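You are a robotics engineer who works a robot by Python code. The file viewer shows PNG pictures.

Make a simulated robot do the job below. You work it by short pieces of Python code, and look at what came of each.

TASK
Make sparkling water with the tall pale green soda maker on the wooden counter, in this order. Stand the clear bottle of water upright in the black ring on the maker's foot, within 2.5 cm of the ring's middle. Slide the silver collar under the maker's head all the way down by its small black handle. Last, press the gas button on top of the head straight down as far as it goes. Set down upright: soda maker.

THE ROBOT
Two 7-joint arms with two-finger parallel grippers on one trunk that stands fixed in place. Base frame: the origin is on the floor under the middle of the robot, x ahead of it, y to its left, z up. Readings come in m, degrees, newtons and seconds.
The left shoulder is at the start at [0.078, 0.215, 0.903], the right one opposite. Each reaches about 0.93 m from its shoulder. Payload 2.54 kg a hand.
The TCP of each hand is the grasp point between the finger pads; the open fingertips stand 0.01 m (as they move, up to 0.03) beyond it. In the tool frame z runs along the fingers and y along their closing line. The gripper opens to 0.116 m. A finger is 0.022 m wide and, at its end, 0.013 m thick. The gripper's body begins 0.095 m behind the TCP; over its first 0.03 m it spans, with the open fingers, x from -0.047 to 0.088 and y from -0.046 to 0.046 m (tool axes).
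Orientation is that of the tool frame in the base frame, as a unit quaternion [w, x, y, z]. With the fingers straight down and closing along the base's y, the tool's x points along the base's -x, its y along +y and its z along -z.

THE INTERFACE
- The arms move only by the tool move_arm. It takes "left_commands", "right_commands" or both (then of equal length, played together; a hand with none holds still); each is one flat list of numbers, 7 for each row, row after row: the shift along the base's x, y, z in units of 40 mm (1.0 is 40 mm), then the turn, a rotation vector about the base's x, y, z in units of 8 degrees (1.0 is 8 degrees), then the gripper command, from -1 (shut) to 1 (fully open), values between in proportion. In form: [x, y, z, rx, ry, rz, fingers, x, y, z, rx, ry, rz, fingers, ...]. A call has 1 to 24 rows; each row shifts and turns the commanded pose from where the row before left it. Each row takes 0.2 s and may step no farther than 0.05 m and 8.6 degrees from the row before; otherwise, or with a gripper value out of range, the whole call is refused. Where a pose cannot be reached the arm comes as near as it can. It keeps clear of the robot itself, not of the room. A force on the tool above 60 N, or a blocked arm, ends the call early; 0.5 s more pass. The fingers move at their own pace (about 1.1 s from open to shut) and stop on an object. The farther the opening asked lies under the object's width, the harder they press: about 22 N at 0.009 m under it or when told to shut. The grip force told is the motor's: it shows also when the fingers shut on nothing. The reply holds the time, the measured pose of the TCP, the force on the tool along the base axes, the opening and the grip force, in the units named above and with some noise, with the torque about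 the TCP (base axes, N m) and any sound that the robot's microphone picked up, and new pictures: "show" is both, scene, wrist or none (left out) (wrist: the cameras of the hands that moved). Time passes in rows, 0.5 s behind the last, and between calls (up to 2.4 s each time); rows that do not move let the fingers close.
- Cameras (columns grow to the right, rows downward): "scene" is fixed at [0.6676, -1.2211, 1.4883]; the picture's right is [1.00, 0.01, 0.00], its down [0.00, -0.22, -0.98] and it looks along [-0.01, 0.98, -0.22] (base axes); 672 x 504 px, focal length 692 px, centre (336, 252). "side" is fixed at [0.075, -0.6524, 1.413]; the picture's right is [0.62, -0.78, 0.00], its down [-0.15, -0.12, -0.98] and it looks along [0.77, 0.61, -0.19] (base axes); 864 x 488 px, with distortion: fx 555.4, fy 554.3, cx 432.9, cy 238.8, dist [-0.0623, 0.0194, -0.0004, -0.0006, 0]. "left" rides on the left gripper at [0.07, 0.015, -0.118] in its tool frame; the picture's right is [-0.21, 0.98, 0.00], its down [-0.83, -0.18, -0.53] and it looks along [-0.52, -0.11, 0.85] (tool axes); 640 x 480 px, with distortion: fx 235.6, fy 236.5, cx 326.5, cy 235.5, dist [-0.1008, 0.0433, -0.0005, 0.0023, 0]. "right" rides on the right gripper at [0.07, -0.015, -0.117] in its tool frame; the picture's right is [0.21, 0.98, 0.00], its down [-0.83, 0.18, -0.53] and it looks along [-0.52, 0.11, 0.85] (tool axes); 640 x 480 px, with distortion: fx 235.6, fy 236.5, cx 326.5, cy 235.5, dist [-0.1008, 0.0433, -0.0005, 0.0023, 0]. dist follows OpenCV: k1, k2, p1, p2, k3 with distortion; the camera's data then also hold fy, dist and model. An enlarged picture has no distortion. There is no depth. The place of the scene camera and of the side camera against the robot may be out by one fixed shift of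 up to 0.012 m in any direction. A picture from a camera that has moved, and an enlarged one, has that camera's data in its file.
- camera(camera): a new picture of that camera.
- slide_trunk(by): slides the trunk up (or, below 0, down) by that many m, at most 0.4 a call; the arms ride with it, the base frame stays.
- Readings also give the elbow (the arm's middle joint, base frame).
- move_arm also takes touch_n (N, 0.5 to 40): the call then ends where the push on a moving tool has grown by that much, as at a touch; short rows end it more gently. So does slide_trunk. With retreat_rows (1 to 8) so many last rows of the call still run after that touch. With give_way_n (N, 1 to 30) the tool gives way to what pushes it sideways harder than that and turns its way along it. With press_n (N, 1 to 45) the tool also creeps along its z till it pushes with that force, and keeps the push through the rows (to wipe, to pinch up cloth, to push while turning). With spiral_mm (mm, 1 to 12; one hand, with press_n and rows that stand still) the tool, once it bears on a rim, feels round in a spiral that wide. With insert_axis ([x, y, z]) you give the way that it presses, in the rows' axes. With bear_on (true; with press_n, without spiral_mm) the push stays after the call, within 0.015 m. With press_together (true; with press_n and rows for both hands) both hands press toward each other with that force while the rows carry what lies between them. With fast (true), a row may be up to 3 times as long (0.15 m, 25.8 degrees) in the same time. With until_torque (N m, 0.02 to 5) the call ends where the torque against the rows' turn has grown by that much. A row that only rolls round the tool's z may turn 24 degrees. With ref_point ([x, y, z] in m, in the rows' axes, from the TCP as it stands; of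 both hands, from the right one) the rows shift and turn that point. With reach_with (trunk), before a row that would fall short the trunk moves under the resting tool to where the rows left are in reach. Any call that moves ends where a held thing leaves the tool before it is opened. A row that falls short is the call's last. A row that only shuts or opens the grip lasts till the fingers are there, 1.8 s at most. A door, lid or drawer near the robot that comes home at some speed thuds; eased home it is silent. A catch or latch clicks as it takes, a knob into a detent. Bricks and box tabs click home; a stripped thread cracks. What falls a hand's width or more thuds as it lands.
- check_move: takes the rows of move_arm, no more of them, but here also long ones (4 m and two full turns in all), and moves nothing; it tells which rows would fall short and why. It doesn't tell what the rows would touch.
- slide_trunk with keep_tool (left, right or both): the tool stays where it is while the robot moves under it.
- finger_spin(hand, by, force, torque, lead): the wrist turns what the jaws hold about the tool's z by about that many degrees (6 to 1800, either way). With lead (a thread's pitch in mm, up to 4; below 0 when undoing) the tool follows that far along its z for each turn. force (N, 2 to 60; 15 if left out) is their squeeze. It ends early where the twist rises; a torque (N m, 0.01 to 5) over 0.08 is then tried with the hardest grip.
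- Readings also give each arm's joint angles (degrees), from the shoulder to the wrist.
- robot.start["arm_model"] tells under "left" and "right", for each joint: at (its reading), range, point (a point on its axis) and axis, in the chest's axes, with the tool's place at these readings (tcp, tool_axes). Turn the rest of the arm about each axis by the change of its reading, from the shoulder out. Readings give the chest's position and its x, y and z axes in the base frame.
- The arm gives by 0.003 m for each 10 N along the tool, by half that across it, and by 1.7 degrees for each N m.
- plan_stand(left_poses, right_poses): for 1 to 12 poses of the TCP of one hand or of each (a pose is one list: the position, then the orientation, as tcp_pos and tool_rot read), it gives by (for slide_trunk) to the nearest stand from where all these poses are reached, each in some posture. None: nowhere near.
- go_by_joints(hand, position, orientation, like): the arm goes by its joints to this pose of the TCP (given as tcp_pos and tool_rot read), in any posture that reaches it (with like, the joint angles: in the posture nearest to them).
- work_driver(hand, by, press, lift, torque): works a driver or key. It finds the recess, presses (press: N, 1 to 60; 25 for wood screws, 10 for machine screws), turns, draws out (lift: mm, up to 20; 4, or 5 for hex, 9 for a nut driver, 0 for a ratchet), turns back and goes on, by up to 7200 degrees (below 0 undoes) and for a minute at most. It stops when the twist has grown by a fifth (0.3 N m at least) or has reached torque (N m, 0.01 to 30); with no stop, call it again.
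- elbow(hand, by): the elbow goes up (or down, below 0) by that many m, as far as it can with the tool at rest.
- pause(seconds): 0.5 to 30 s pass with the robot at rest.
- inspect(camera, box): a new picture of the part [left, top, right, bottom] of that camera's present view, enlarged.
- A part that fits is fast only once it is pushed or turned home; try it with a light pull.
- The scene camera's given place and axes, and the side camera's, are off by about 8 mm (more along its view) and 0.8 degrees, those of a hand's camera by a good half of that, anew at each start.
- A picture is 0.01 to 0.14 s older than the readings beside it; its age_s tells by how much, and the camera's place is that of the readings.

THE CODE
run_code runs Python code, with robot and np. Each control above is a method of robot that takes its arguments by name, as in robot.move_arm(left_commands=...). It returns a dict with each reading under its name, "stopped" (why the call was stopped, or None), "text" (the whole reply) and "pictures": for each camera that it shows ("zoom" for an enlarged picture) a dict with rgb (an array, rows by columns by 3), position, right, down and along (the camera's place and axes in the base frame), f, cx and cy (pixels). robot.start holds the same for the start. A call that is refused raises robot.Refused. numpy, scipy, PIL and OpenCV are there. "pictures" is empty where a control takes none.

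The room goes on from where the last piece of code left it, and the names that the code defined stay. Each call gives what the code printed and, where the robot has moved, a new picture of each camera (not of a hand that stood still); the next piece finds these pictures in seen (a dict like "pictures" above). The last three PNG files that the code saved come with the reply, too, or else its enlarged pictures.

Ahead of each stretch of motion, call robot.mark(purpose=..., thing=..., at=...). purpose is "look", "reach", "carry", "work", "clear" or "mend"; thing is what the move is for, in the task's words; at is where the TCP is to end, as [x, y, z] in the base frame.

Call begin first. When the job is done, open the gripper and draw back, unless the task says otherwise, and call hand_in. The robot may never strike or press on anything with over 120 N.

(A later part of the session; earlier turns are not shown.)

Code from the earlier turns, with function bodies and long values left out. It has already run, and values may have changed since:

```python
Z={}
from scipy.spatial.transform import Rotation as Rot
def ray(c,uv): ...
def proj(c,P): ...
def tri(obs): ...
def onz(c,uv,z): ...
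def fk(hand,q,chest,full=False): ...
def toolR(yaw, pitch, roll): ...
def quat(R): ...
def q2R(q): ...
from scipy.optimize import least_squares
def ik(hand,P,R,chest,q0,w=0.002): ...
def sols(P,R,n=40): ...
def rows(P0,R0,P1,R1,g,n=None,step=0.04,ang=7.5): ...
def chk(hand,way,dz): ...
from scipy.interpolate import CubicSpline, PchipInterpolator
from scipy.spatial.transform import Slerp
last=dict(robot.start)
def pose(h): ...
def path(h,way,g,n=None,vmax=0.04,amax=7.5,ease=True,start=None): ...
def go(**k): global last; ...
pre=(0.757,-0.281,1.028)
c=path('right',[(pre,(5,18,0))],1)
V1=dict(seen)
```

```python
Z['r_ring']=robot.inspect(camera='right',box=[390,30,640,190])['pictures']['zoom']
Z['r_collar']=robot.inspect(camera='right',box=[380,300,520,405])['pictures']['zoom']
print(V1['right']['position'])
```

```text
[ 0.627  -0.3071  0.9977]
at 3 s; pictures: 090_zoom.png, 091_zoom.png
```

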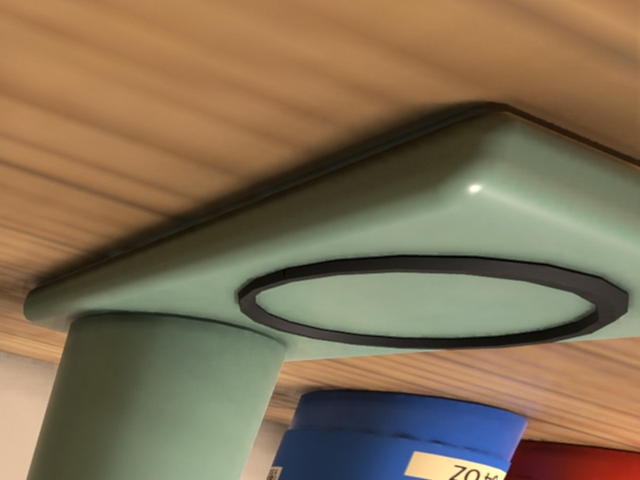

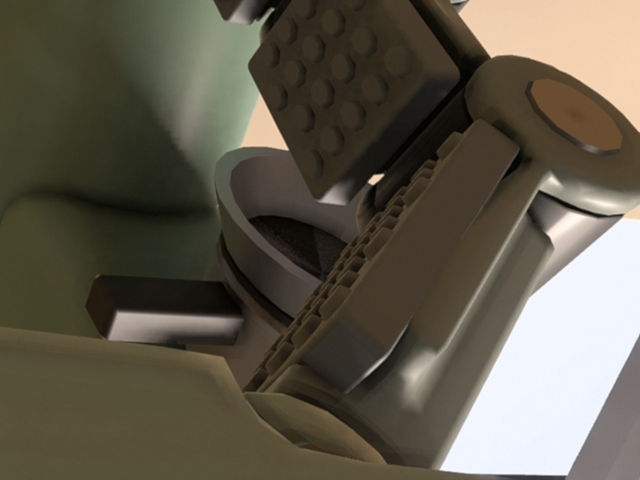

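```python
def camid(k):
    return 0 if k.startswith('sc') else 1 if k.startswith('si') else 2 if k.startswith('r') else 3
def adj(k,X):
    c=dict(Z[k]);i=camid(k);d=X[6*i:6*i+6]
    B=np.array([c['right'],c['down'],c['along']]).T
    B2=B@Rot.from_rotvec(d[3:]).as_matrix()
    c['position']=np.array(c['position'])+B@d[:3];c['right'],c['down'],c['along']=B2.T
    return c
PT={'button':[('side_head',(403,40)),('scene_head',(242,59))],
'htip':[('side_head',(478,364)),('scene_head',(172,410)),('r_collar',(99,308))],
'coltop':[('side_head',(527,58)),('scene_head',(474,102))],
'led':[('sc_hand',(188,252)),('si_hand',(439,222))],
'scr':[('sc_hand',(225,289)),('si_hand',(454,247))],
'mouth':[('side_foot',(620,47)),('scene_foot',(416,40)),('r_bottle',(278,430))],
'cbot':[('side_head',(355,410)),('scene_head',(150,436))]}
RING={'side_foot':[(176,325),(259,284),(343,326),(259,367)],'scene_foot':[(97,234),(180,196),(281,243),(198,280)],'right_foot':[(346,228),(416,187),(486,226),(416,267)],'left_foot':[(325,158),(240,112),(270,192)],'r_ring':[(247,298),(430,263),(612,302),(430,343)]}
BOT={'side_foot':[(535,178),(528,385),(693,185),(683,400)],'scene_foot':[(313,190),(306,440),(503,210)],'r_bottle':[(233,303),(272,80),(370,335),(421,100)],'right_foot':[(88,235),(62,325),(202,245),(198,275)]}
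def BA():
    names=list(PT)
    x0=np.r_[np.zeros(24),0.807,-0.097,0.914,0.047,0.88,-0.27,0.04,np.concatenate([tri([(Z[k],uv) for k,uv in PT[n]])[0] for n in names])]
    th=np.linspace(0,2*np.pi,721)
    def f(X):
        C={k:adj(k,X) for k in Z};r=[]
        sg=lambda k:(0.4/692 if camid(k)==0 else 0.4/555 if camid(k)==1 else 0.5/236)
        for i in range(4):
            s=1 if i<2 else 0.55
            r+=list(X[6*i:6*i+3]/(0.006*s))+list(X[6*i+3:6*i+6]/np.radians(0.5*s))
        for j,n in enumerate(names):
            for k,uv in PT[n]: r+=list((proj(C[k],X[31+3*j:34+3*j])[0]-uv)/C[k]['f']/sg(k))
        cx,cy,cz,rr=X[24:28];ring=np.c_[cx+rr*np.cos(th),cy+rr*np.sin(th),cz+0*th]
        for k,l in RING.items():
            p=proj(C[k],ring)
            for uv in l:
                i=min(np.argmin(np.linalg.norm(p-uv,axis=1)),719);t=p[i+1]-p[i];t/=np.linalg.norm(t);e=np.array(uv)-p[i]
                r.append((t[0]*e[1]-t[1]*e[0])/C[k]['f']/sg(k))
        for k,l in BOT.items():
            for uv in l:
                o,d=ray(C[k],uv);d2=d[:2]/np.linalg.norm(d[:2]);e=X[28:30]-o[:2]
                r.append((abs(d2[0]*e[1]-d2[1]*e[0])-X[30])/np.linalg.norm(e)/sg(k))
        j=names.index('mouth');r+=list((X[31+3*j:33+3*j]-X[28:30])/0.0005)
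        j=names.index('cbot');r+=list((X[31+3*j:33+3*j]-X[24:26])/0.001)
        return np.array(r)
    s=least_squares(f,x0,x_scale=0.01);X=s.x
    sd=np.sqrt(np.diag(np.linalg.inv(s.jac.T@s.jac)))
    print('cost',s.cost,len(s.fun),'max',np.abs(s.fun).max());print(X[:24].reshape(4,6).round(4))
    print('ring',X[24:28].round(4),sd[24:28].round(4));print('bottle',X[28:31].round(4),sd[28:31].round(4))
    for j,n in enumerate(names): print(n,X[31+3*j:34+3*j].round(4),sd[31+3*j:34+3*j].round(4))
    return X
X=BA()
def onvert(c,uv,xy):
    o,d=ray(c,uv);t=((np.array(xy)-o[:2])@d[:2])/(d[:2]@d[:2]);return (o+t*d).round(4)
C={k:adj(k,X) for k in Z}
b=X[28:30]
for k,uv in [('r_bottle',(352,38)),('side_foot',(606,444))]:
    o,d=ray(C[k],uv);u=d[:2]/np.linalg.norm(d[:2]);print('bottom front',k,onvert(C[k],uv,b-u*0.035))
print('shoulder',onvert(C['r_bottle'],(301,319),b))
print('foot corner', tri([(C['r_ring'],(492,104)),(C['side_foot'],(288,440))]))
```

```text
cost 15.876259461962213 94 max 2.5601831532663915
[[-0.0005 -0.0004  0.0009  0.0005 -0.0059  0.0013]
 [ 0.0008 -0.002   0.0031  0.005   0.0002  0.0021]
 [ 0.0014 -0.0011 -0.0068 -0.0016  0.003   0.0003]
 [-0.001  -0.0003 -0.0002  0.0003 -0.0013  0.0006]]
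ring [ 0.8035 -0.0963  0.9201  0.0455] [0.0016 0.0028 0.0026 0.0003]
bottle [ 0.8752 -0.2671  0.0389] [0.0017 0.0027 0.0002]
button [ 0.8344 -0.0973  1.2935] [0.0019 0.0033 0.0022]
htip [ 0.8043 -0.1563  1.1746] [0.0014 0.0028 0.0021]
coltop [ 0.921  -0.1002  1.2774] [0.0021 0.0035 0.0023]
led [ 0.6407 -0.331   1.0587] [0.0015 0.0027 0.0023]
scr [ 0.6536 -0.3298  1.0436] [0.0015 0.0027 0.0023]
mouth [ 0.8753 -0.2675  1.0966] [0.0017 0.0027 0.0022]
cbot [ 0.8038 -0.0965  1.1459] [0.0016 0.0029 0.0022]
bottom front r_bottle [ 0.8409 -0.275   0.9   ]
bottom front side_foot [ 0.8443 -0.2838  0.9003]
shoulder [ 0.8752 -0.2673  1.0274]
foot corner (array([ 0.7533, -0.1529,  0.8961]), [0.0004, 0.0004])
at 3 s; pictures: none, as the robot has not moved
```

```python
gp=(0.877,-0.267,0.991)
robot.mark(purpose='reach',thing='clear bottle of water',at=list(gp))
c=path('right',[(gp,(5,18,0))],1,n=7)+[0,0,0,0,0,0,1]+[0,0,0,0,0,0,-1]
r=go(right_commands=c)
```

```text
clock: 6.3
left_tcp_pos: [0.4662, 0.2153, 1.1449]
left_tool_rot: [0.001, 0.001, 1.0, -0.002]
left_ft_force: [0.5, 0.5, 0.3]
left_mean force: [-0.01, -0.09, -0.09]
left_wrist_torque: [0.01, 0.03, -0.02]
left_finger_gap: 0.116
left_gripper_force: 0.1
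left_joint angles: [163.7, 19.9, -141.3, 60.9, 151.8, -115.2, 22.7]
left_elbow: [0.1862, 0.3224, 1.2205]
right_tcp_pos: [0.8767, -0.2681, 0.9921]
right_tool_rot: [0.587, -0.035, 0.808, 0.025]
right_ft_force: [-0.7, 0.3, -1.2]
right_mean force: [0.24, -0.13, 0.11]
right_wrist_torque: [0.0, -0.01, 0.05]
right_finger_gap: 0.0769
right_gripper_force: 22.0
right_joint angles: [-54.9, 146.7, 51.3, 65.2, 78.8, -22.3, 47.3]
right_elbow: [0.3298, -0.3952, 1.0665]
right joints allow a turn about the tool's z of: [130.0, -220.0]
trunk travel left (down, up): [-0.14, 0.149]
chest position: [0.0479, 0.0007, 0.9037]
chest axes: [[1.0, 0.0, 0.0], [0.0, 1.0, 0.0], [0.0, 0.0, 1.0]]
at 6 s; pictures: scene, right, side
```

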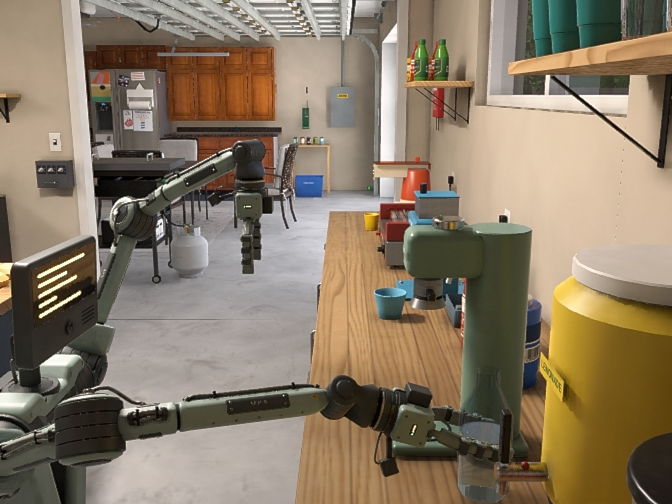

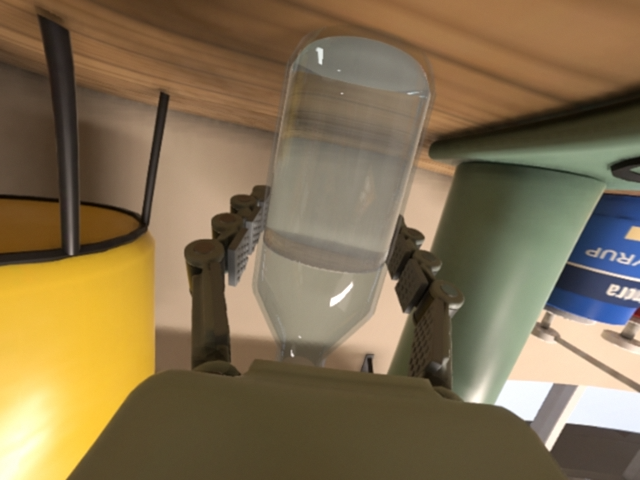

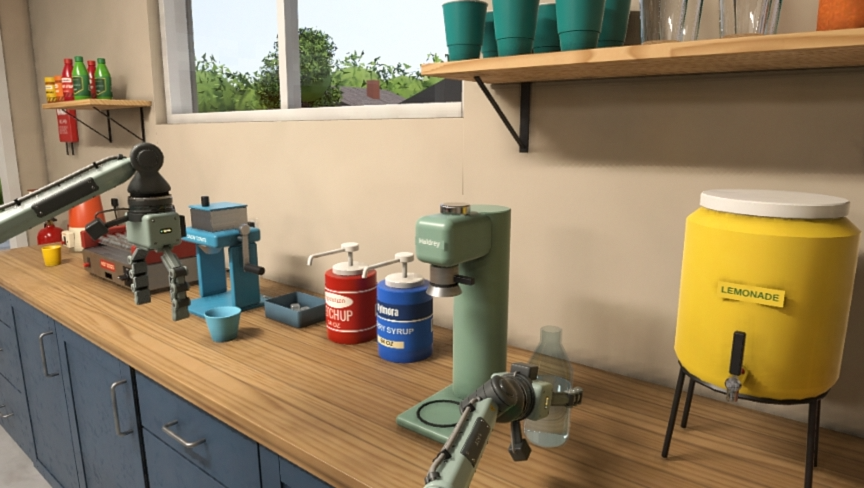

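```python
Z['si_b2']=robot.inspect(camera='side',box=[385,315,605,460])['pictures']['zoom']
Z['sc_b2']=robot.inspect(camera='scene',box=[370,360,562,504])['pictures']['zoom']
Z['r_b2']=robot.inspect(camera='right',box=[170,20,500,380])['pictures']['zoom']
way=[((0.868,-0.267,1.020),(5,18,0)),((0.825,-0.225,1.028),(12,18,0)),((0.805,-0.165,1.028),(19,18,0)),((0.803,-0.096,1.028),(25,18,0))]
c=path('right',way,-1,n=14)
print(robot.check_move(right_commands=c)['text'])
```

```text
every row is in reach
at 6 s; pictures: scene, side, 094_zoom.png, 095_zoom.png, 096_zoom.png
```

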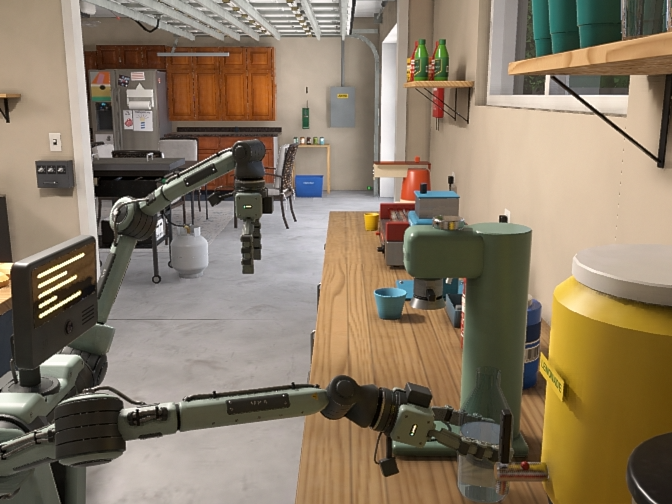

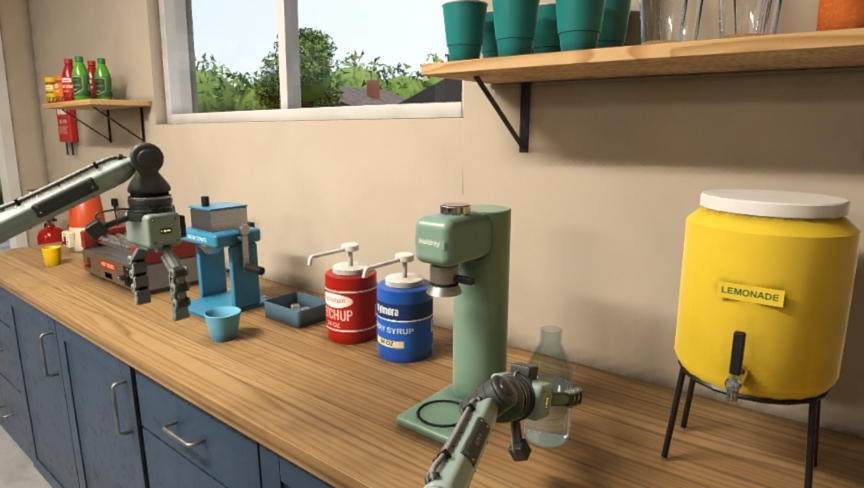

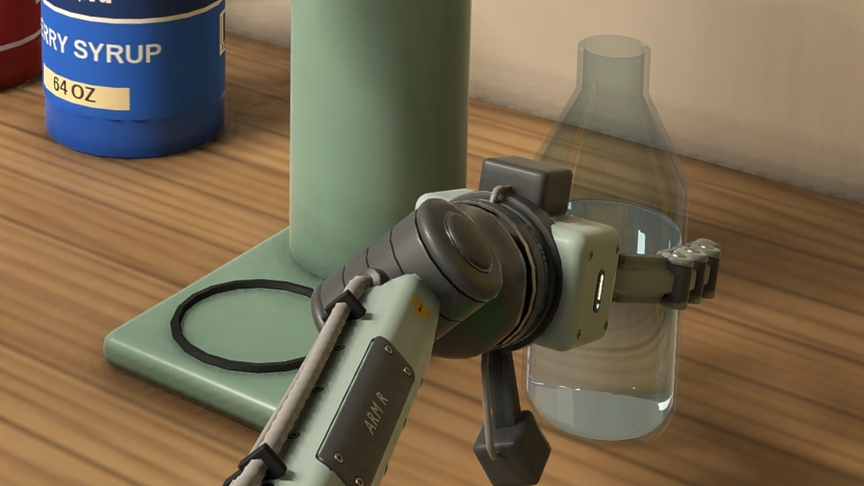

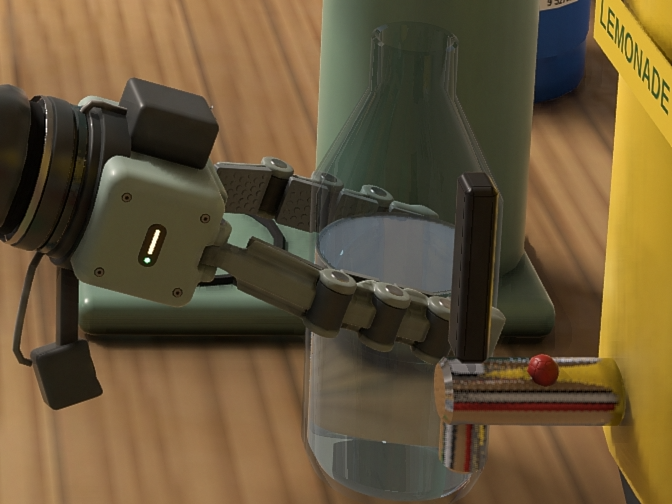

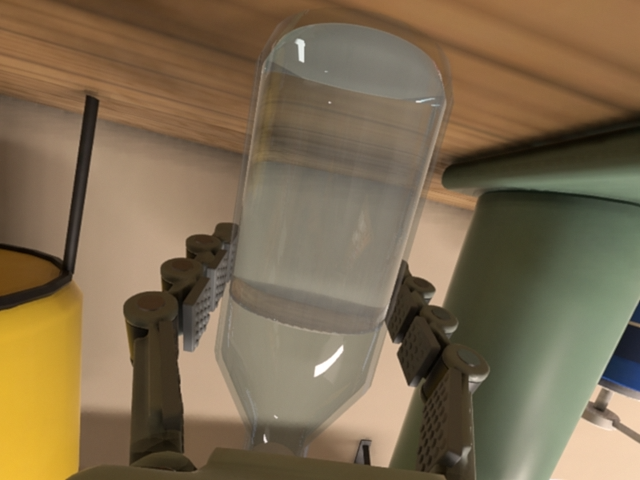

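```python
way=[((0.868,-0.267,1.020),(5,18,0)),((0.825,-0.225,1.028),(12,18,0)),((0.807,-0.165,1.028),(19,18,0)),((0.8055,-0.0998,1.028),(25,18,0))]
robot.mark(purpose='carry',thing='clear bottle of water',at=[0.8055,-0.0998,1.012])
r=go(right_commands=path('right',way,-1,n=15))
Z['si_b3']=robot.inspect(camera='side',box=[340,265,560,460])['pictures']['zoom']
Z['sc_b3']=robot.inspect(camera='scene',box=[350,275,520,470])['pictures']['zoom']
Z['r_b3']=robot.inspect(camera='right',box=[200,0,480,210])['pictures']['zoom']
```

```text
clock: 9.8
left_tcp_pos: [0.4666, 0.2152, 1.1448]
left_tool_rot: [0.0, 0.001, 1.0, -0.002]
left_ft_force: [1.0, -0.4, -0.2]
left_wrist_torque: [-0.03, 0.01, -0.02]
left_finger_gap: 0.116
left_gripper_force: 0.1
left_joint angles: [163.8, 19.9, -141.3, 60.9, 151.8, -115.2, 22.7]
left_elbow: [0.1866, 0.3212, 1.2181]
right_tcp_pos: [0.8077, -0.0995, 1.0272]
right_tool_rot: [0.577, -0.175, 0.788, 0.128]
right_ft_force: [-0.1, -0.4, -4.2]
right_wrist_torque: [0.02, 0.03, -0.01]
right_finger_gap: 0.0769
right_gripper_force: 21.8
right_joint angles: [-53.9, 146.6, 64.2, 78.1, 86.6, -24.1, 34.8]
right_elbow: [0.3255, -0.3915, 1.074]
right joints allow a turn about the tool's z of: [140.0, -200.0]
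trunk travel left (down, up): [-0.14, 0.149]
chest position: [0.0483, 0.0006, 0.9038]
chest axes: [[1.0, 0.0, -0.0006], [0.0, 1.0, 0.0002], [0.0006, -0.0002, 1.0]]
at 10 s; pictures: scene, right, side, 100_zoom.png, 101_zoom.png, 102_zoom.png
```

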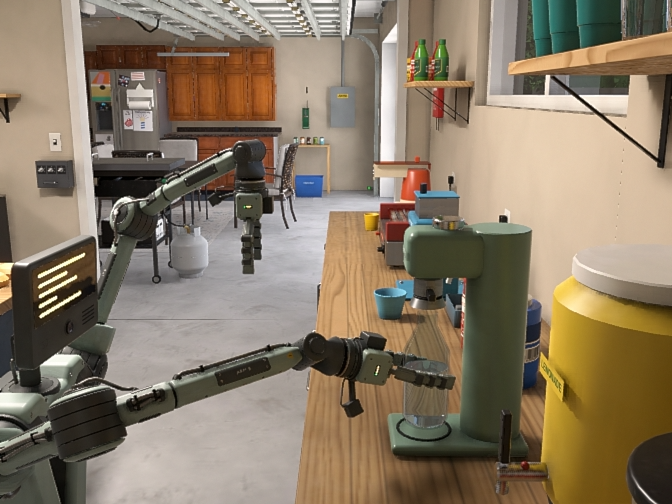

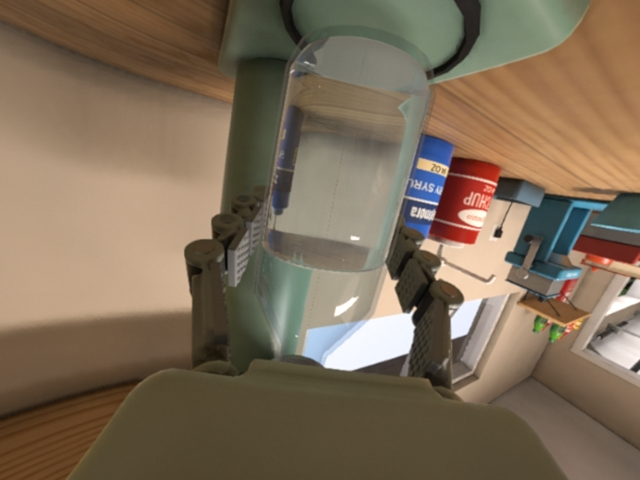

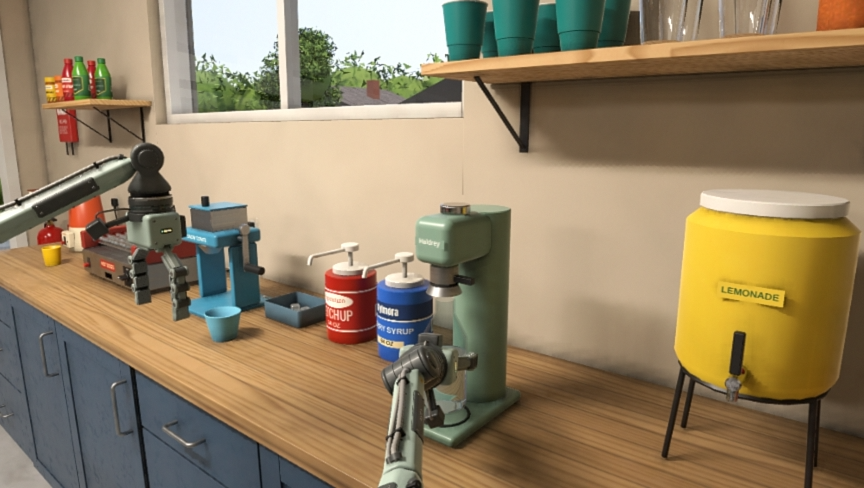

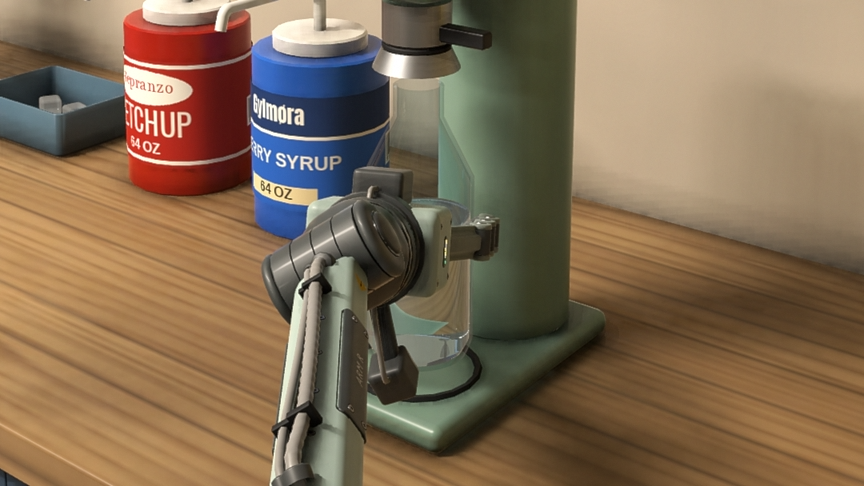

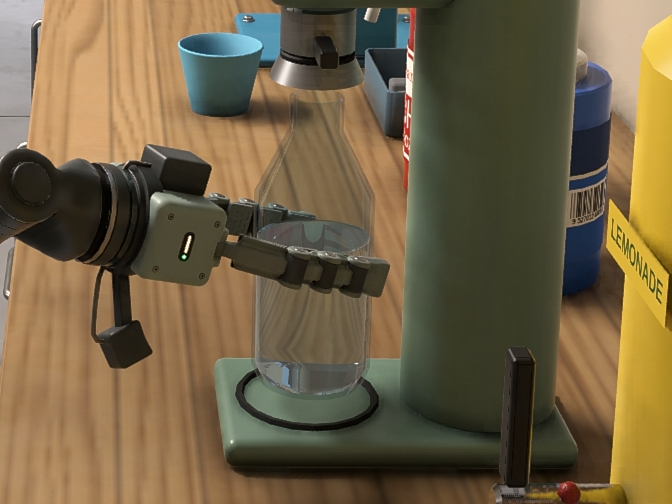

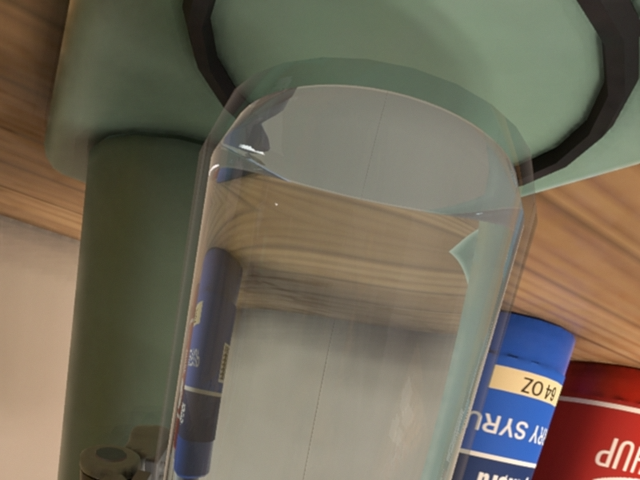

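```python
robot.mark(purpose='carry',thing='clear bottle of water',at=[0.8065,-0.0995,1.012])
c=[-0.0012/0.04,0,-0.008/0.04,0,0,0,-1]+[0,0,-0.003/0.04,0,0,0,-1]+[0,0,-0.002/0.04,0,0,0,-1]*5
r=go(right_commands=c,touch_n=4)
Z['sc_b4']=robot.inspect(camera='scene',box=[350,275,520,470])['pictures']['zoom']
Z['r_b4']=robot.inspect(camera='right',box=[200,0,480,210])['pictures']['zoom']
```

```text
clock: 11.8
left_tcp_pos: [0.4665, 0.2153, 1.1448]
left_tool_rot: [0.0, 0.001, 1.0, -0.002]
left_ft_force: [-0.9, -0.7, 0.0]
left_wrist_torque: [-0.03, 0.0, 0.03]
left_finger_gap: 0.116
left_gripper_force: 0.1
left_joint angles: [163.7, 20.0, -141.3, 60.9, 151.8, -115.2, 22.7]
left_elbow: [0.1866, 0.3212, 1.2181]
right_tcp_pos: [0.8069, -0.1001, 1.0111]
right_tool_rot: [0.574, -0.175, 0.789, 0.127]
right_ft_force: [-0.7, -0.1, -2.5]
right_wrist_torque: [-0.05, 0.1, -0.01]
right_finger_gap: 0.0769
right_gripper_force: 21.6
right_joint angles: [-54.2, 146.3, 62.6, 79.8, 83.1, -22.7, 38.7]
right_elbow: [0.3246, -0.3957, 1.0737]
right joints allow a turn about the tool's z of: [130.0, -210.0]
trunk travel left (down, up): [-0.14, 0.149]
chest position: [0.0481, 0.0007, 0.9038]
chest axes: [[1.0, 0.0, -0.0004], [0.0, 1.0, 0.0001], [0.0004, -0.0001, 1.0]]
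stopped in row 7 (right hand): the force on the tool changed by as much as was asked; the commanded pose now lies on the row's line, as far along as the tool got
at 12 s; pictures: scene, right, side, 105_zoom.png, 106_zoom.png
```

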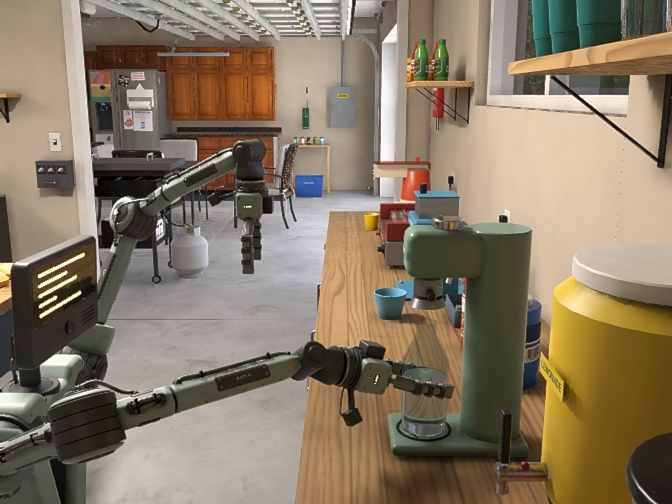

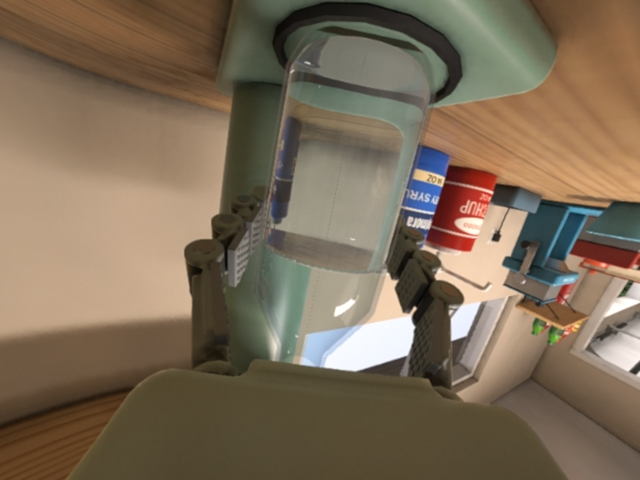

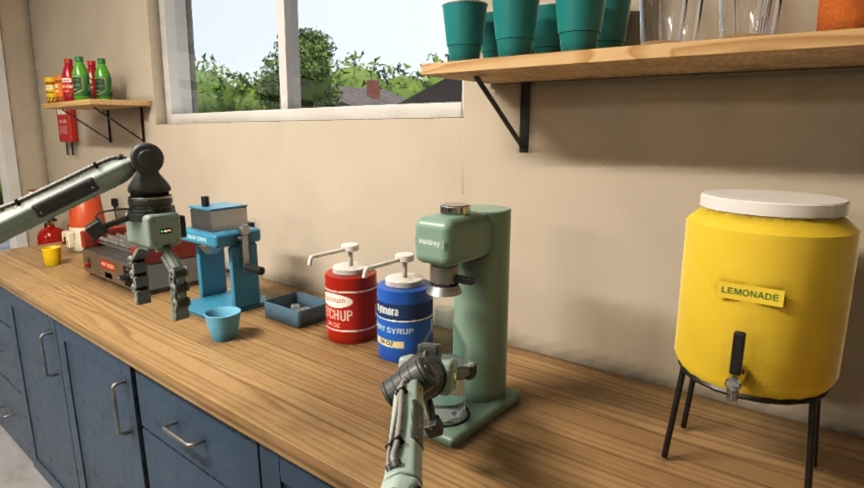

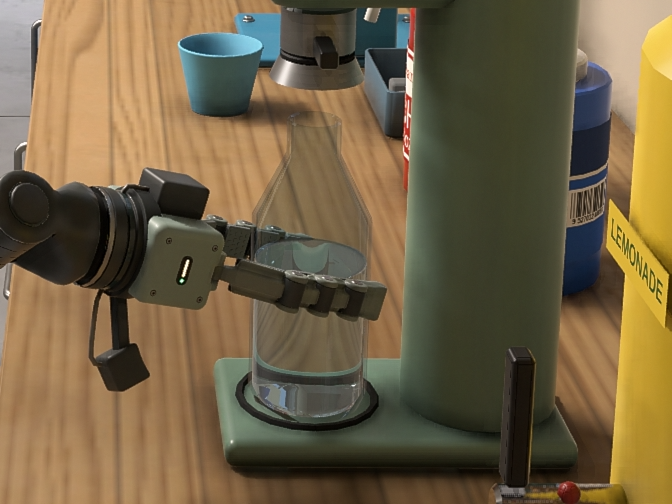

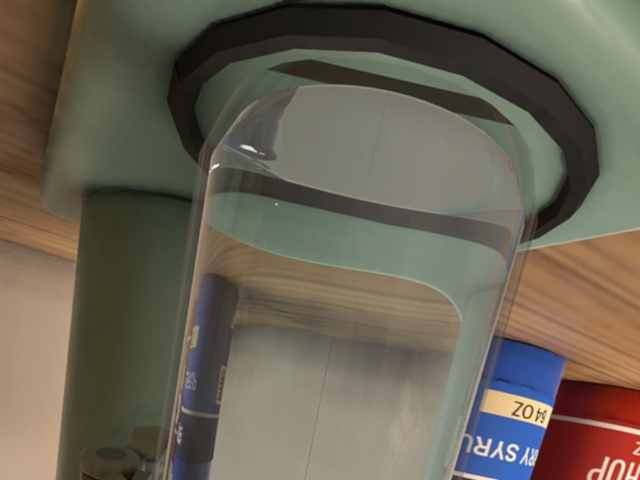

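```python
W1=(0.738,-0.132,1.032)
c1=[0,0,0,0,0,0,1]+path('right',[(W1,(25,18,0))],1,n=4,ease=False)
c2=path('right',[((0.716,-0.172,1.105),(25,9,45)),((0.742,-0.188,1.174),(25,0,90))],[1,0.6,-0.4,-0.4],n=14,start=(np.array(W1),toolR(25,18,0)))
c3=path('right',[((0.788,-0.166,1.174),(25,0,90))],-0.4,n=1,start=(np.array((0.742,-0.188,1.174)),toolR(25,0,90)))+[0,0,-0.07/0.04,0,0,0,-1]
t=robot.check_move(right_commands=c1+c2+c3)['text'];print(t)
if t.startswith('every row'):
    robot.mark(purpose='clear',thing='clear bottle of water',at=list(W1))
    r=go(right_commands=c1)
    pp=(0.742,-0.188,1.174)
    robot.mark(purpose='reach',thing='small black handle of the silver collar',at=list(pp))
    r=go(right_commands=path('right',[((0.716,-0.172,1.105),(25,9,45)),(pp,(25,0,90))],[1,0.6,-0.4,-0.4],n=14))
    Z['si_h1']=robot.inspect(camera='side',box=[390,215,534,330])['pictures']['zoom']
    Z['sc_h1']=robot.inspect(camera='scene',box=[340,225,490,337])['pictures']['zoom']
    Z['r_h1']=robot.inspect(camera='right',box=[230,150,430,300])['pictures']['zoom']
```

```text
every row is in reach
clock: 13.9
left_tcp_pos: [0.4664, 0.2154, 1.1447]
left_tool_rot: [0.0, 0.001, 1.0, -0.002]
left_ft_force: [0.3, 0.2, -0.3]
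left_wrist_torque: [-0.01, -0.01, 0.01]
left_finger_gap: 0.116
left_gripper_force: 0.0
left_joint angles: [163.7, 19.9, -141.3, 60.9, 151.8, -115.2, 22.7]
left_elbow: [0.1866, 0.3212, 1.2181]
right_tcp_pos: [0.7353, -0.1324, 1.0302]
right_tool_rot: [0.575, -0.174, 0.789, 0.127]
right_ft_force: [-0.2, 0.4, 0.2]
right_wrist_torque: [-0.01, 0.03, -0.01]
right_finger_gap: 0.116
right_gripper_force: 0.0
right_joint angles: [-45.6, 135.9, 60.8, 94.8, 79.0, -26.6, 44.0]
right_elbow: [0.272, -0.4476, 1.08]
right joints allow a turn about the tool's z of: [130.0, -220.0]
trunk travel left (down, up): [-0.14, 0.149]
chest position: [0.048, 0.0008, 0.9038]
chest axes: [[1.0, 0.0, -0.0002], [0.0, 1.0, -0.0001], [0.0002, 0.0001, 1.0]]
clock: 17.1
left_tcp_pos: [0.4661, 0.2153, 1.145]
left_tool_rot: [0.001, 0.001, 1.0, -0.002]
left_ft_force: [0.3, -0.5, 0.6]
left_wrist_torque: [0.02, 0.02, 0.0]
left_finger_gap: 0.116
left_gripper_force: 0.1
left_joint angles: [163.7, 19.9, -141.3, 60.7, 151.8, -115.3, 22.7]
left_elbow: [0.186, 0.3219, 1.2166]
right_tcp_pos: [0.7437, -0.1872, 1.175]
right_tool_rot: [0.379, 0.38, 0.595, 0.598]
right_ft_force: [-0.6, 0.1, 0.2]
right_wrist_torque: [0.03, 0.0, -0.04]
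right_finger_gap: 0.035
right_gripper_force: 0.2
right_joint angles: [-48.9, 131.0, 75.0, 85.8, 80.6, -21.9, 123.1]
right_elbow: [0.2658, -0.4655, 1.0592]
right joints allow a turn about the tool's z of: [50.0, -360.0]
trunk travel left (down, up): [-0.14, 0.149]
chest position: [0.0478, -0.0002, 0.9016]
chest axes: [[1.0, 0.0, 0.0001], [0.0, 1.0, 0.0], [-0.0001, 0.0, 1.0]]
at 17 s; pictures: scene, right, side, 111_zoom.png, 112_zoom.png, 113_zoom.png
```

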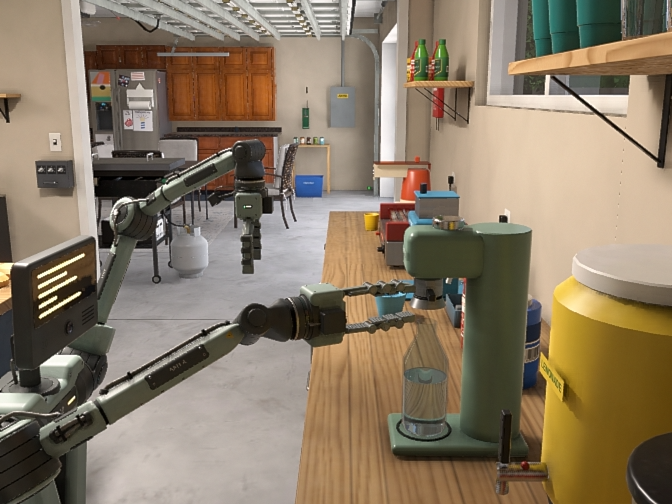

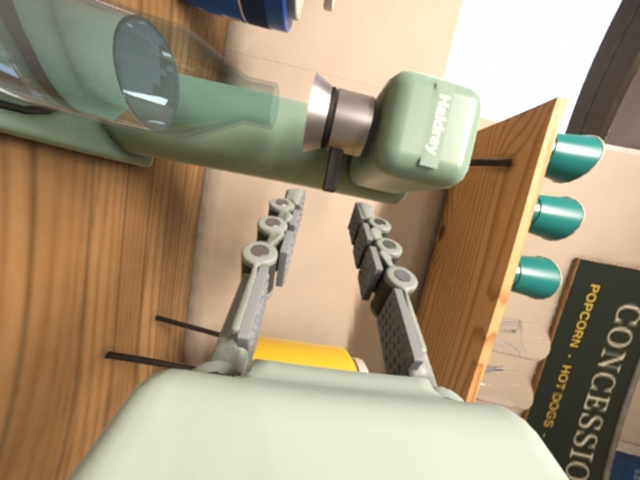

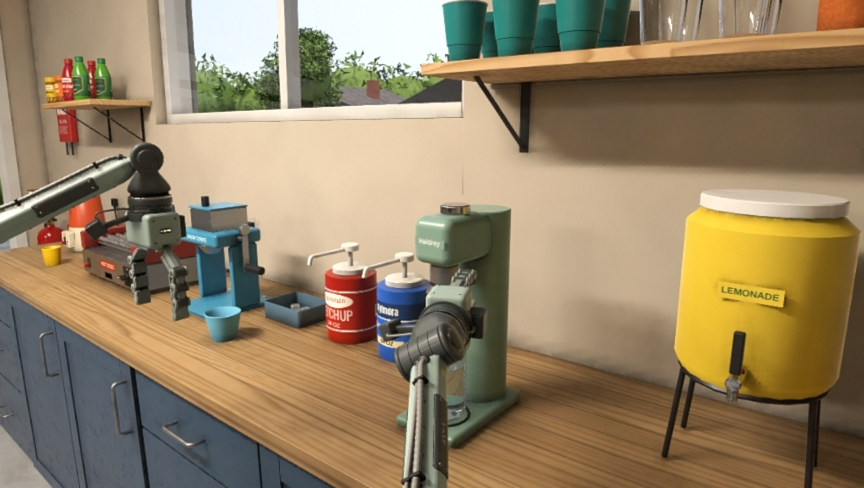

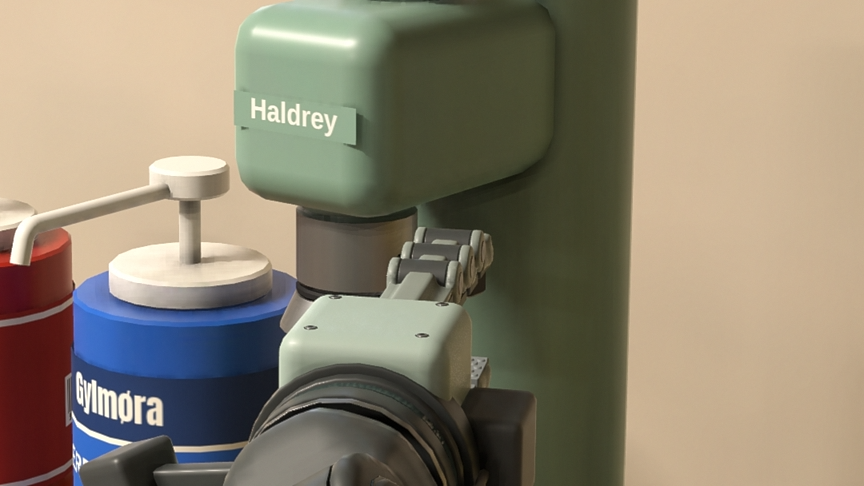

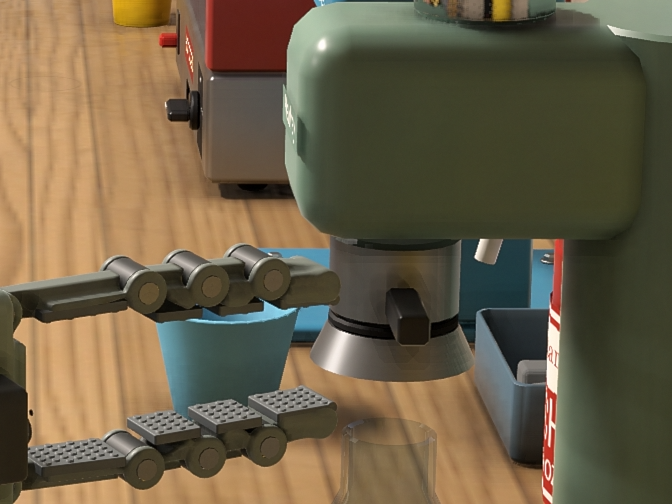

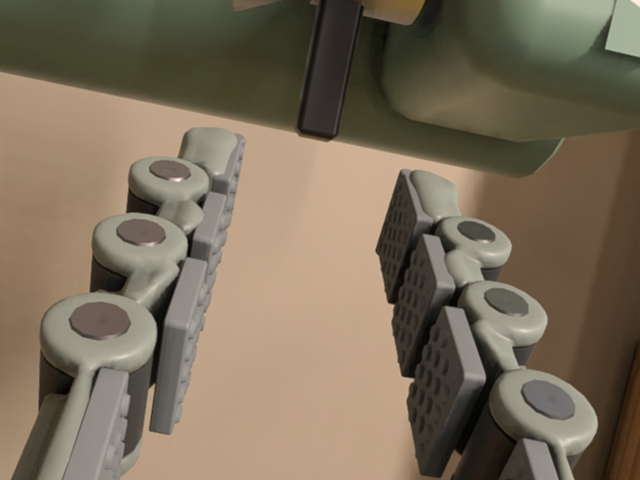

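```python
P,R=pose('right')
Z['r_h2']=robot.inspect(camera='right',box=[250,50,490,230])['pictures']['zoom']
PT['htip']+= [('r_h1',(318,136))] if False else []
C={k:adj(k,X) for k in Z}
def ontool(c,uv,ax,val):
    o,d=ray(c,uv);o=R.T@(o-P);d=R.T@d;return (o+d*(val-o[ax])/d[ax]).round(4)
def onax(c,uv,ax,val):
    o,d=ray(c,uv);return (o+d*(val-o[ax])/d[ax]).round(4)
for cc in (Z,C):
    print('tips',[ontool(cc['r_h1'],uv,0,0.011) for uv in [(244,137),(402,170)]],'far corner',ontool(cc['r_h1'],(376,250),0,-0.011))
    print('knuckles',[ontool(cc['r_h1'],uv,0,0.014) for uv in [(169,169),(476,230)]])
    print('handle tip',[onax(cc['r_h1'],uv,0,0.799) for uv in [(298,131),(338,137)]])
    print('head side',[onax(cc['r_h1'],(510,141),0,x) for x in (0.78,0.79)])
    print('scene lower tip corners',[ontool(cc['sc_h1'],uv,1,-0.0175) for uv in [(303,386),(334,402)]])
    print('tri tip', tri([(cc['sc_h1'],(303,386)),(cc['r_h1'],(244,137))]), (R.T@(tri([(cc['sc_h1'],(303,386)),(cc['r_h1'],(244,137))])[0]-P)).round(4))
    print('handle corner', tri([(cc['sc_h1'],(400,318)),(cc['r_h1'],(338,137))]),tri([(cc['sc_h1'],(400,345)),(cc['r_h1'],(298,131))]))
```

```text
tips [array([ 0.011 , -0.0183,  0.0274]), array([0.011 , 0.0159, 0.0272])] far corner [-0.011   0.0164  0.0303]
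knuckles [array([ 0.014 , -0.0297, -0.0008]), array([ 0.014 ,  0.0259, -0.0007])]
handle tip [array([ 0.799 , -0.1596,  1.1699]), array([ 0.799 , -0.1591,  1.1803])]
head side [array([ 0.78  , -0.1533,  1.2187]), array([ 0.79  , -0.1521,  1.2222])]
scene lower tip corners [array([ 0.0022, -0.0175,  0.0309]), array([-0.018 , -0.0175,  0.0315])]
tri tip (array([ 0.7714, -0.1654,  1.1562]), [0.0006, 0.0006]) [ 0.0079 -0.0189  0.0343]
handle corner (array([ 0.8058, -0.1589,  1.18  ]), [0.0011, 0.0011]) (array([ 0.8061, -0.1593,  1.1697]), [0.0007, 0.0007])
tips [array([ 0.011 , -0.0175,  0.0334]), array([0.011 , 0.0195, 0.0333])] far corner [-0.011   0.0193  0.0334]
knuckles [array([ 0.014 , -0.0299,  0.0036]), array([0.014 , 0.0304, 0.0037])]
handle tip [array([ 0.799 , -0.1572,  1.1713]), array([ 0.799 , -0.1566,  1.1821])]
head side [array([ 0.78  , -0.1505,  1.2221]), array([ 0.79  , -0.1494,  1.2257])]
scene lower tip corners [array([ 0.0077, -0.0175,  0.0258]), array([-0.0127, -0.0175,  0.0265])]
tri tip (array([ 0.7643, -0.1635,  1.1568]), [0.0009, 0.0009]) [ 0.0127 -0.0183  0.0287]
handle corner (array([ 0.7986, -0.1571,  1.1807]), [0.0015, 0.0015]) (array([ 0.799 , -0.1575,  1.1703]), [0.001, 0.001])
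at 17 s; pictures: 115_zoom.png
```

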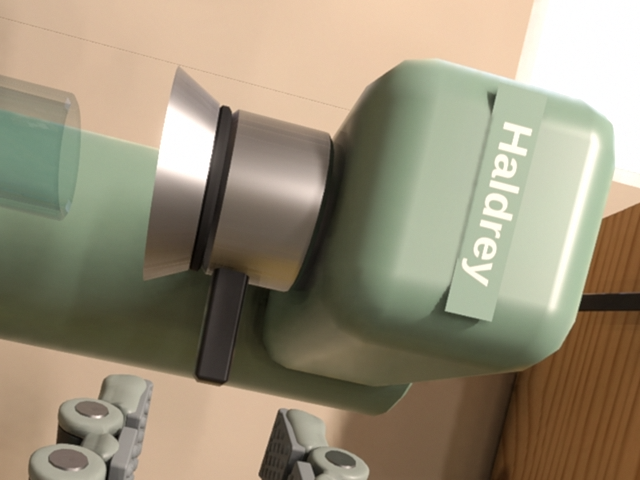

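```python
C={k:adj(k,X) for k in Z}
for cc in (Z,C):
    c=cc['r_h2'];print('cam',np.round(c['position'],4))
    print('left sil',[onax(c,(500,77),0,x) for x in (0.772,0.78)])
    print('right sil',[onax(c,(385,386),0,x) for x in (0.88,0.89)],[onax(c,(520,372),0,x) for x in (0.78,0.79)])
    print('label',[onax(c,uv,0,0.766) for uv in [(521,93),(469,317)]])
    print('flare',[onax(c,uv,0,0.797) for uv in [(180,67),(144,279)]])
    print('neck',[onax(c,uv,0,0.801) for uv in [(72,93),(60,218)]])
    print('head bottom',onax(c,(335,135),0,0.79),'top',onax(c,(605,220),0,0.775))
print('head front',onax(C['sc_h1'],(299,150),1,-0.118),'bottom',onax(C['sc_h1'],(420,239),1,-0.128))
```

```text
cam [ 0.608  -0.1732  1.1579]
left sil [array([ 0.772 , -0.0683,  1.2328]), array([ 0.78  , -0.0632,  1.2365])]
right sil [array([ 0.88  , -0.1402,  1.2622]), array([ 0.89 , -0.139,  1.266])] [array([ 0.78  , -0.1401,  1.2638]), array([ 0.79  , -0.1382,  1.2699])]
label [array([ 0.766 , -0.0744,  1.2366]), array([ 0.766 , -0.1317,  1.2371])]
flare [array([ 0.797 , -0.0731,  1.1482]), array([ 0.797 , -0.134 ,  1.1487])]
neck [array([ 0.801 , -0.0855,  1.1183]), array([ 0.801 , -0.121 ,  1.1206])]
head bottom [ 0.79   -0.0839  1.196 ] top [ 0.775  -0.095   1.2744]
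cam [ 0.6013 -0.1711  1.1583]
left sil [array([ 0.772 , -0.0619,  1.2369]), array([ 0.78  , -0.0568,  1.2406])]
right sil [array([ 0.88  , -0.1375,  1.2662]), array([ 0.89  , -0.1363,  1.2701])] [array([ 0.78  , -0.1368,  1.2691]), array([ 0.79  , -0.1349,  1.2753])]
label [array([ 0.766 , -0.0682,  1.2409]), array([ 0.766 , -0.1279,  1.2415])]
flare [array([ 0.797 , -0.0676,  1.1489]), array([ 0.797 , -0.1307,  1.1494])]
neck [array([ 0.801 , -0.0807,  1.118 ]), array([ 0.801 , -0.1173,  1.1203])]
head bottom [ 0.79   -0.0786  1.1984] top [ 0.775  -0.0898  1.2802]
head front [ 0.7653 -0.118   1.2313] bottom [ 0.809  -0.128   1.2005]
at 17 s; pictures: none, as the robot has not moved
```

```python
hp=(0.790,-0.162,1.1755)
robot.mark(purpose='reach',thing='small black handle of the silver collar',at=list(hp))
c=path('right',[(hp,(25,0,90))],-0.45,n=5)+[0,0,0,0,0,0,-0.45]+[0,0,0,0,0,0,-1]
r=go(right_commands=c)
Z['sc_h2']=robot.inspect(camera='scene',box=[360,250,490,347])['pictures']['zoom']
Z['r_h3']=robot.inspect(camera='right',box=[220,60,460,240])['pictures']['zoom']
```

```text
clock: 19.7
left_tcp_pos: [0.4665, 0.2152, 1.1448]
left_tool_rot: [0.0, 0.001, 1.0, -0.002]
left_ft_force: [1.2, 0.6, 0.8]
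left_mean force: [0.2, 0.11, 0.14]
left_wrist_torque: [0.03, 0.03, 0.02]
left_finger_gap: 0.116
left_gripper_force: 0.0
left_joint angles: [163.7, 19.9, -141.3, 60.7, 151.8, -115.3, 22.7]
left_elbow: [0.186, 0.3219, 1.2166]
right_tcp_pos: [0.7892, -0.1624, 1.1763]
right_tool_rot: [0.379, 0.378, 0.6, 0.594]
right_ft_force: [-2.9, 0.0, -2.5]
right_mean force: [-0.34, -0.15, -0.28]
right_wrist_torque: [-0.1, 0.1, 0.04]
right_finger_gap: 0.0119
right_gripper_force: 21.6
right_joint angles: [-52.1, 139.2, 75.0, 75.1, 86.9, -19.9, 116.3]
right_elbow: [0.3002, -0.4277, 1.0705]
right joints allow a turn about the tool's z of: [50.0, -290.0]
trunk travel left (down, up): [-0.14, 0.149]
chest position: [0.0481, -0.0003, 0.9015]
chest axes: [[1.0, 0.0, -0.0004], [0.0, 1.0, 0.0001], [0.0004, -0.0001, 1.0]]
at 20 s; pictures: scene, right, side, 117_zoom.png, 118_zoom.png
```

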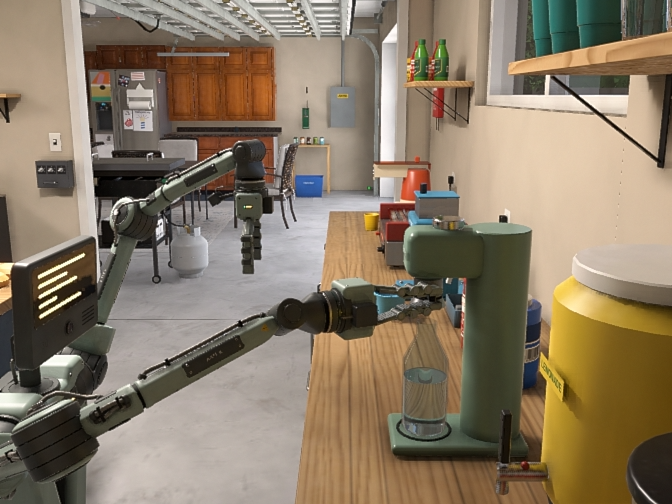

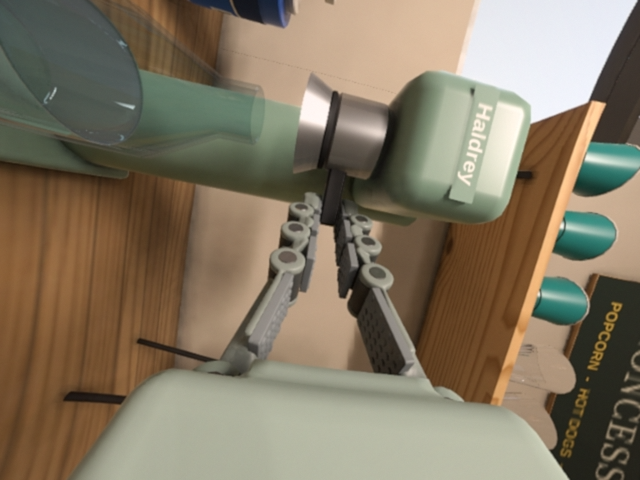

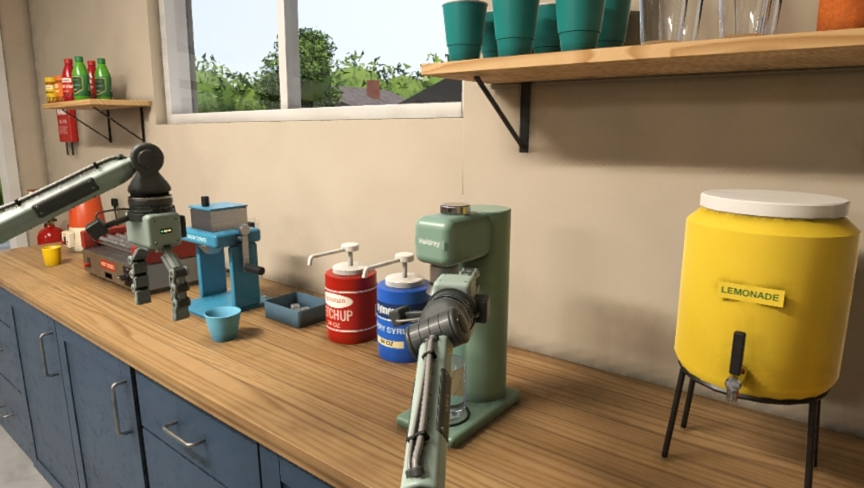

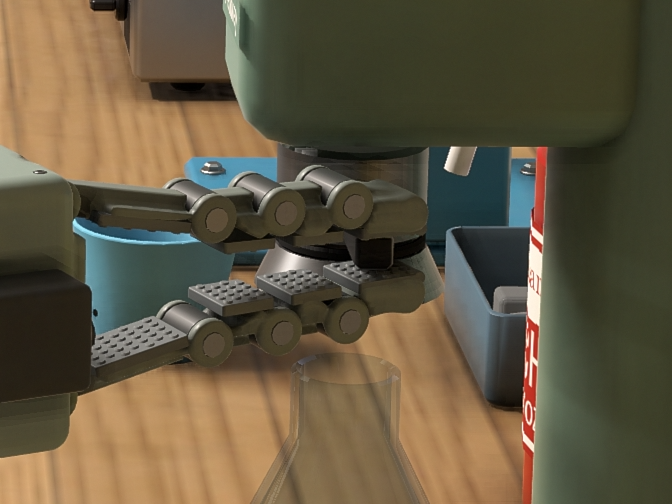

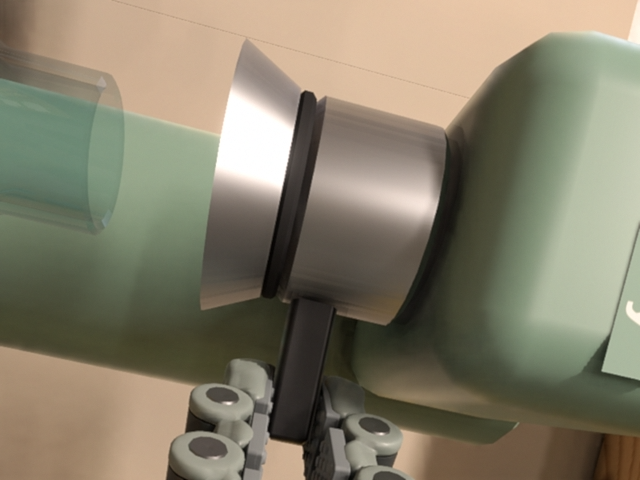

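```python
robot.mark(purpose='work',thing='silver collar',at=[0.789,-0.162,1.13])
c=[0,0,-0.004/0.04,0,0,0,-1]*6+[0,0,-0.0025/0.04,0,0,0,-1]*16
r=go(right_commands=c,touch_n=16)
Z['sc_h3']=robot.inspect(camera='scene',box=[350,260,500,372])['pictures']['zoom']
Z['r_h4']=robot.inspect(camera='right',box=[220,60,460,240])['pictures']['zoom']
```

```text
clock: 24.4
left_tcp_pos: [0.466, 0.2153, 1.1451]
left_tool_rot: [0.001, 0.001, 1.0, -0.002]
left_ft_force: [0.2, 0.4, 0.5]
left_wrist_torque: [-0.01, 0.04, -0.02]
left_finger_gap: 0.116
left_gripper_force: 0.1
left_joint angles: [163.8, 20.1, -141.3, 61.2, 151.7, -115.0, 22.8]
left_elbow: [0.1856, 0.3196, 1.2201]
right_tcp_pos: [0.7898, -0.1629, 1.1318]
right_tool_rot: [0.383, 0.376, 0.593, 0.6]
right_ft_force: [1.2, 0.3, 2.7]
right_wrist_torque: [0.02, -0.08, 0.01]
right_finger_gap: 0.0119
right_gripper_force: 21.9
right_joint angles: [-54.9, 136.2, 73.0, 81.6, 66.2, -15.6, 135.9]
right_elbow: [0.2997, -0.4436, 1.0523]
right joints allow a turn about the tool's z of: [50.0, -360.0]
trunk travel left (down, up): [-0.141, 0.148]
chest position: [0.0472, 0.0001, 0.9048]
chest axes: [[1.0, 0.0, 0.0002], [0.0, 1.0, 0.0], [-0.0002, 0.0, 1.0]]
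stopped in row 21 (right hand): the force on the tool changed by as much as was asked; the commanded pose now lies on the row's line, as far along as the tool got
at 24 s; pictures: scene, right, side, 121_zoom.png, 122_zoom.png
```

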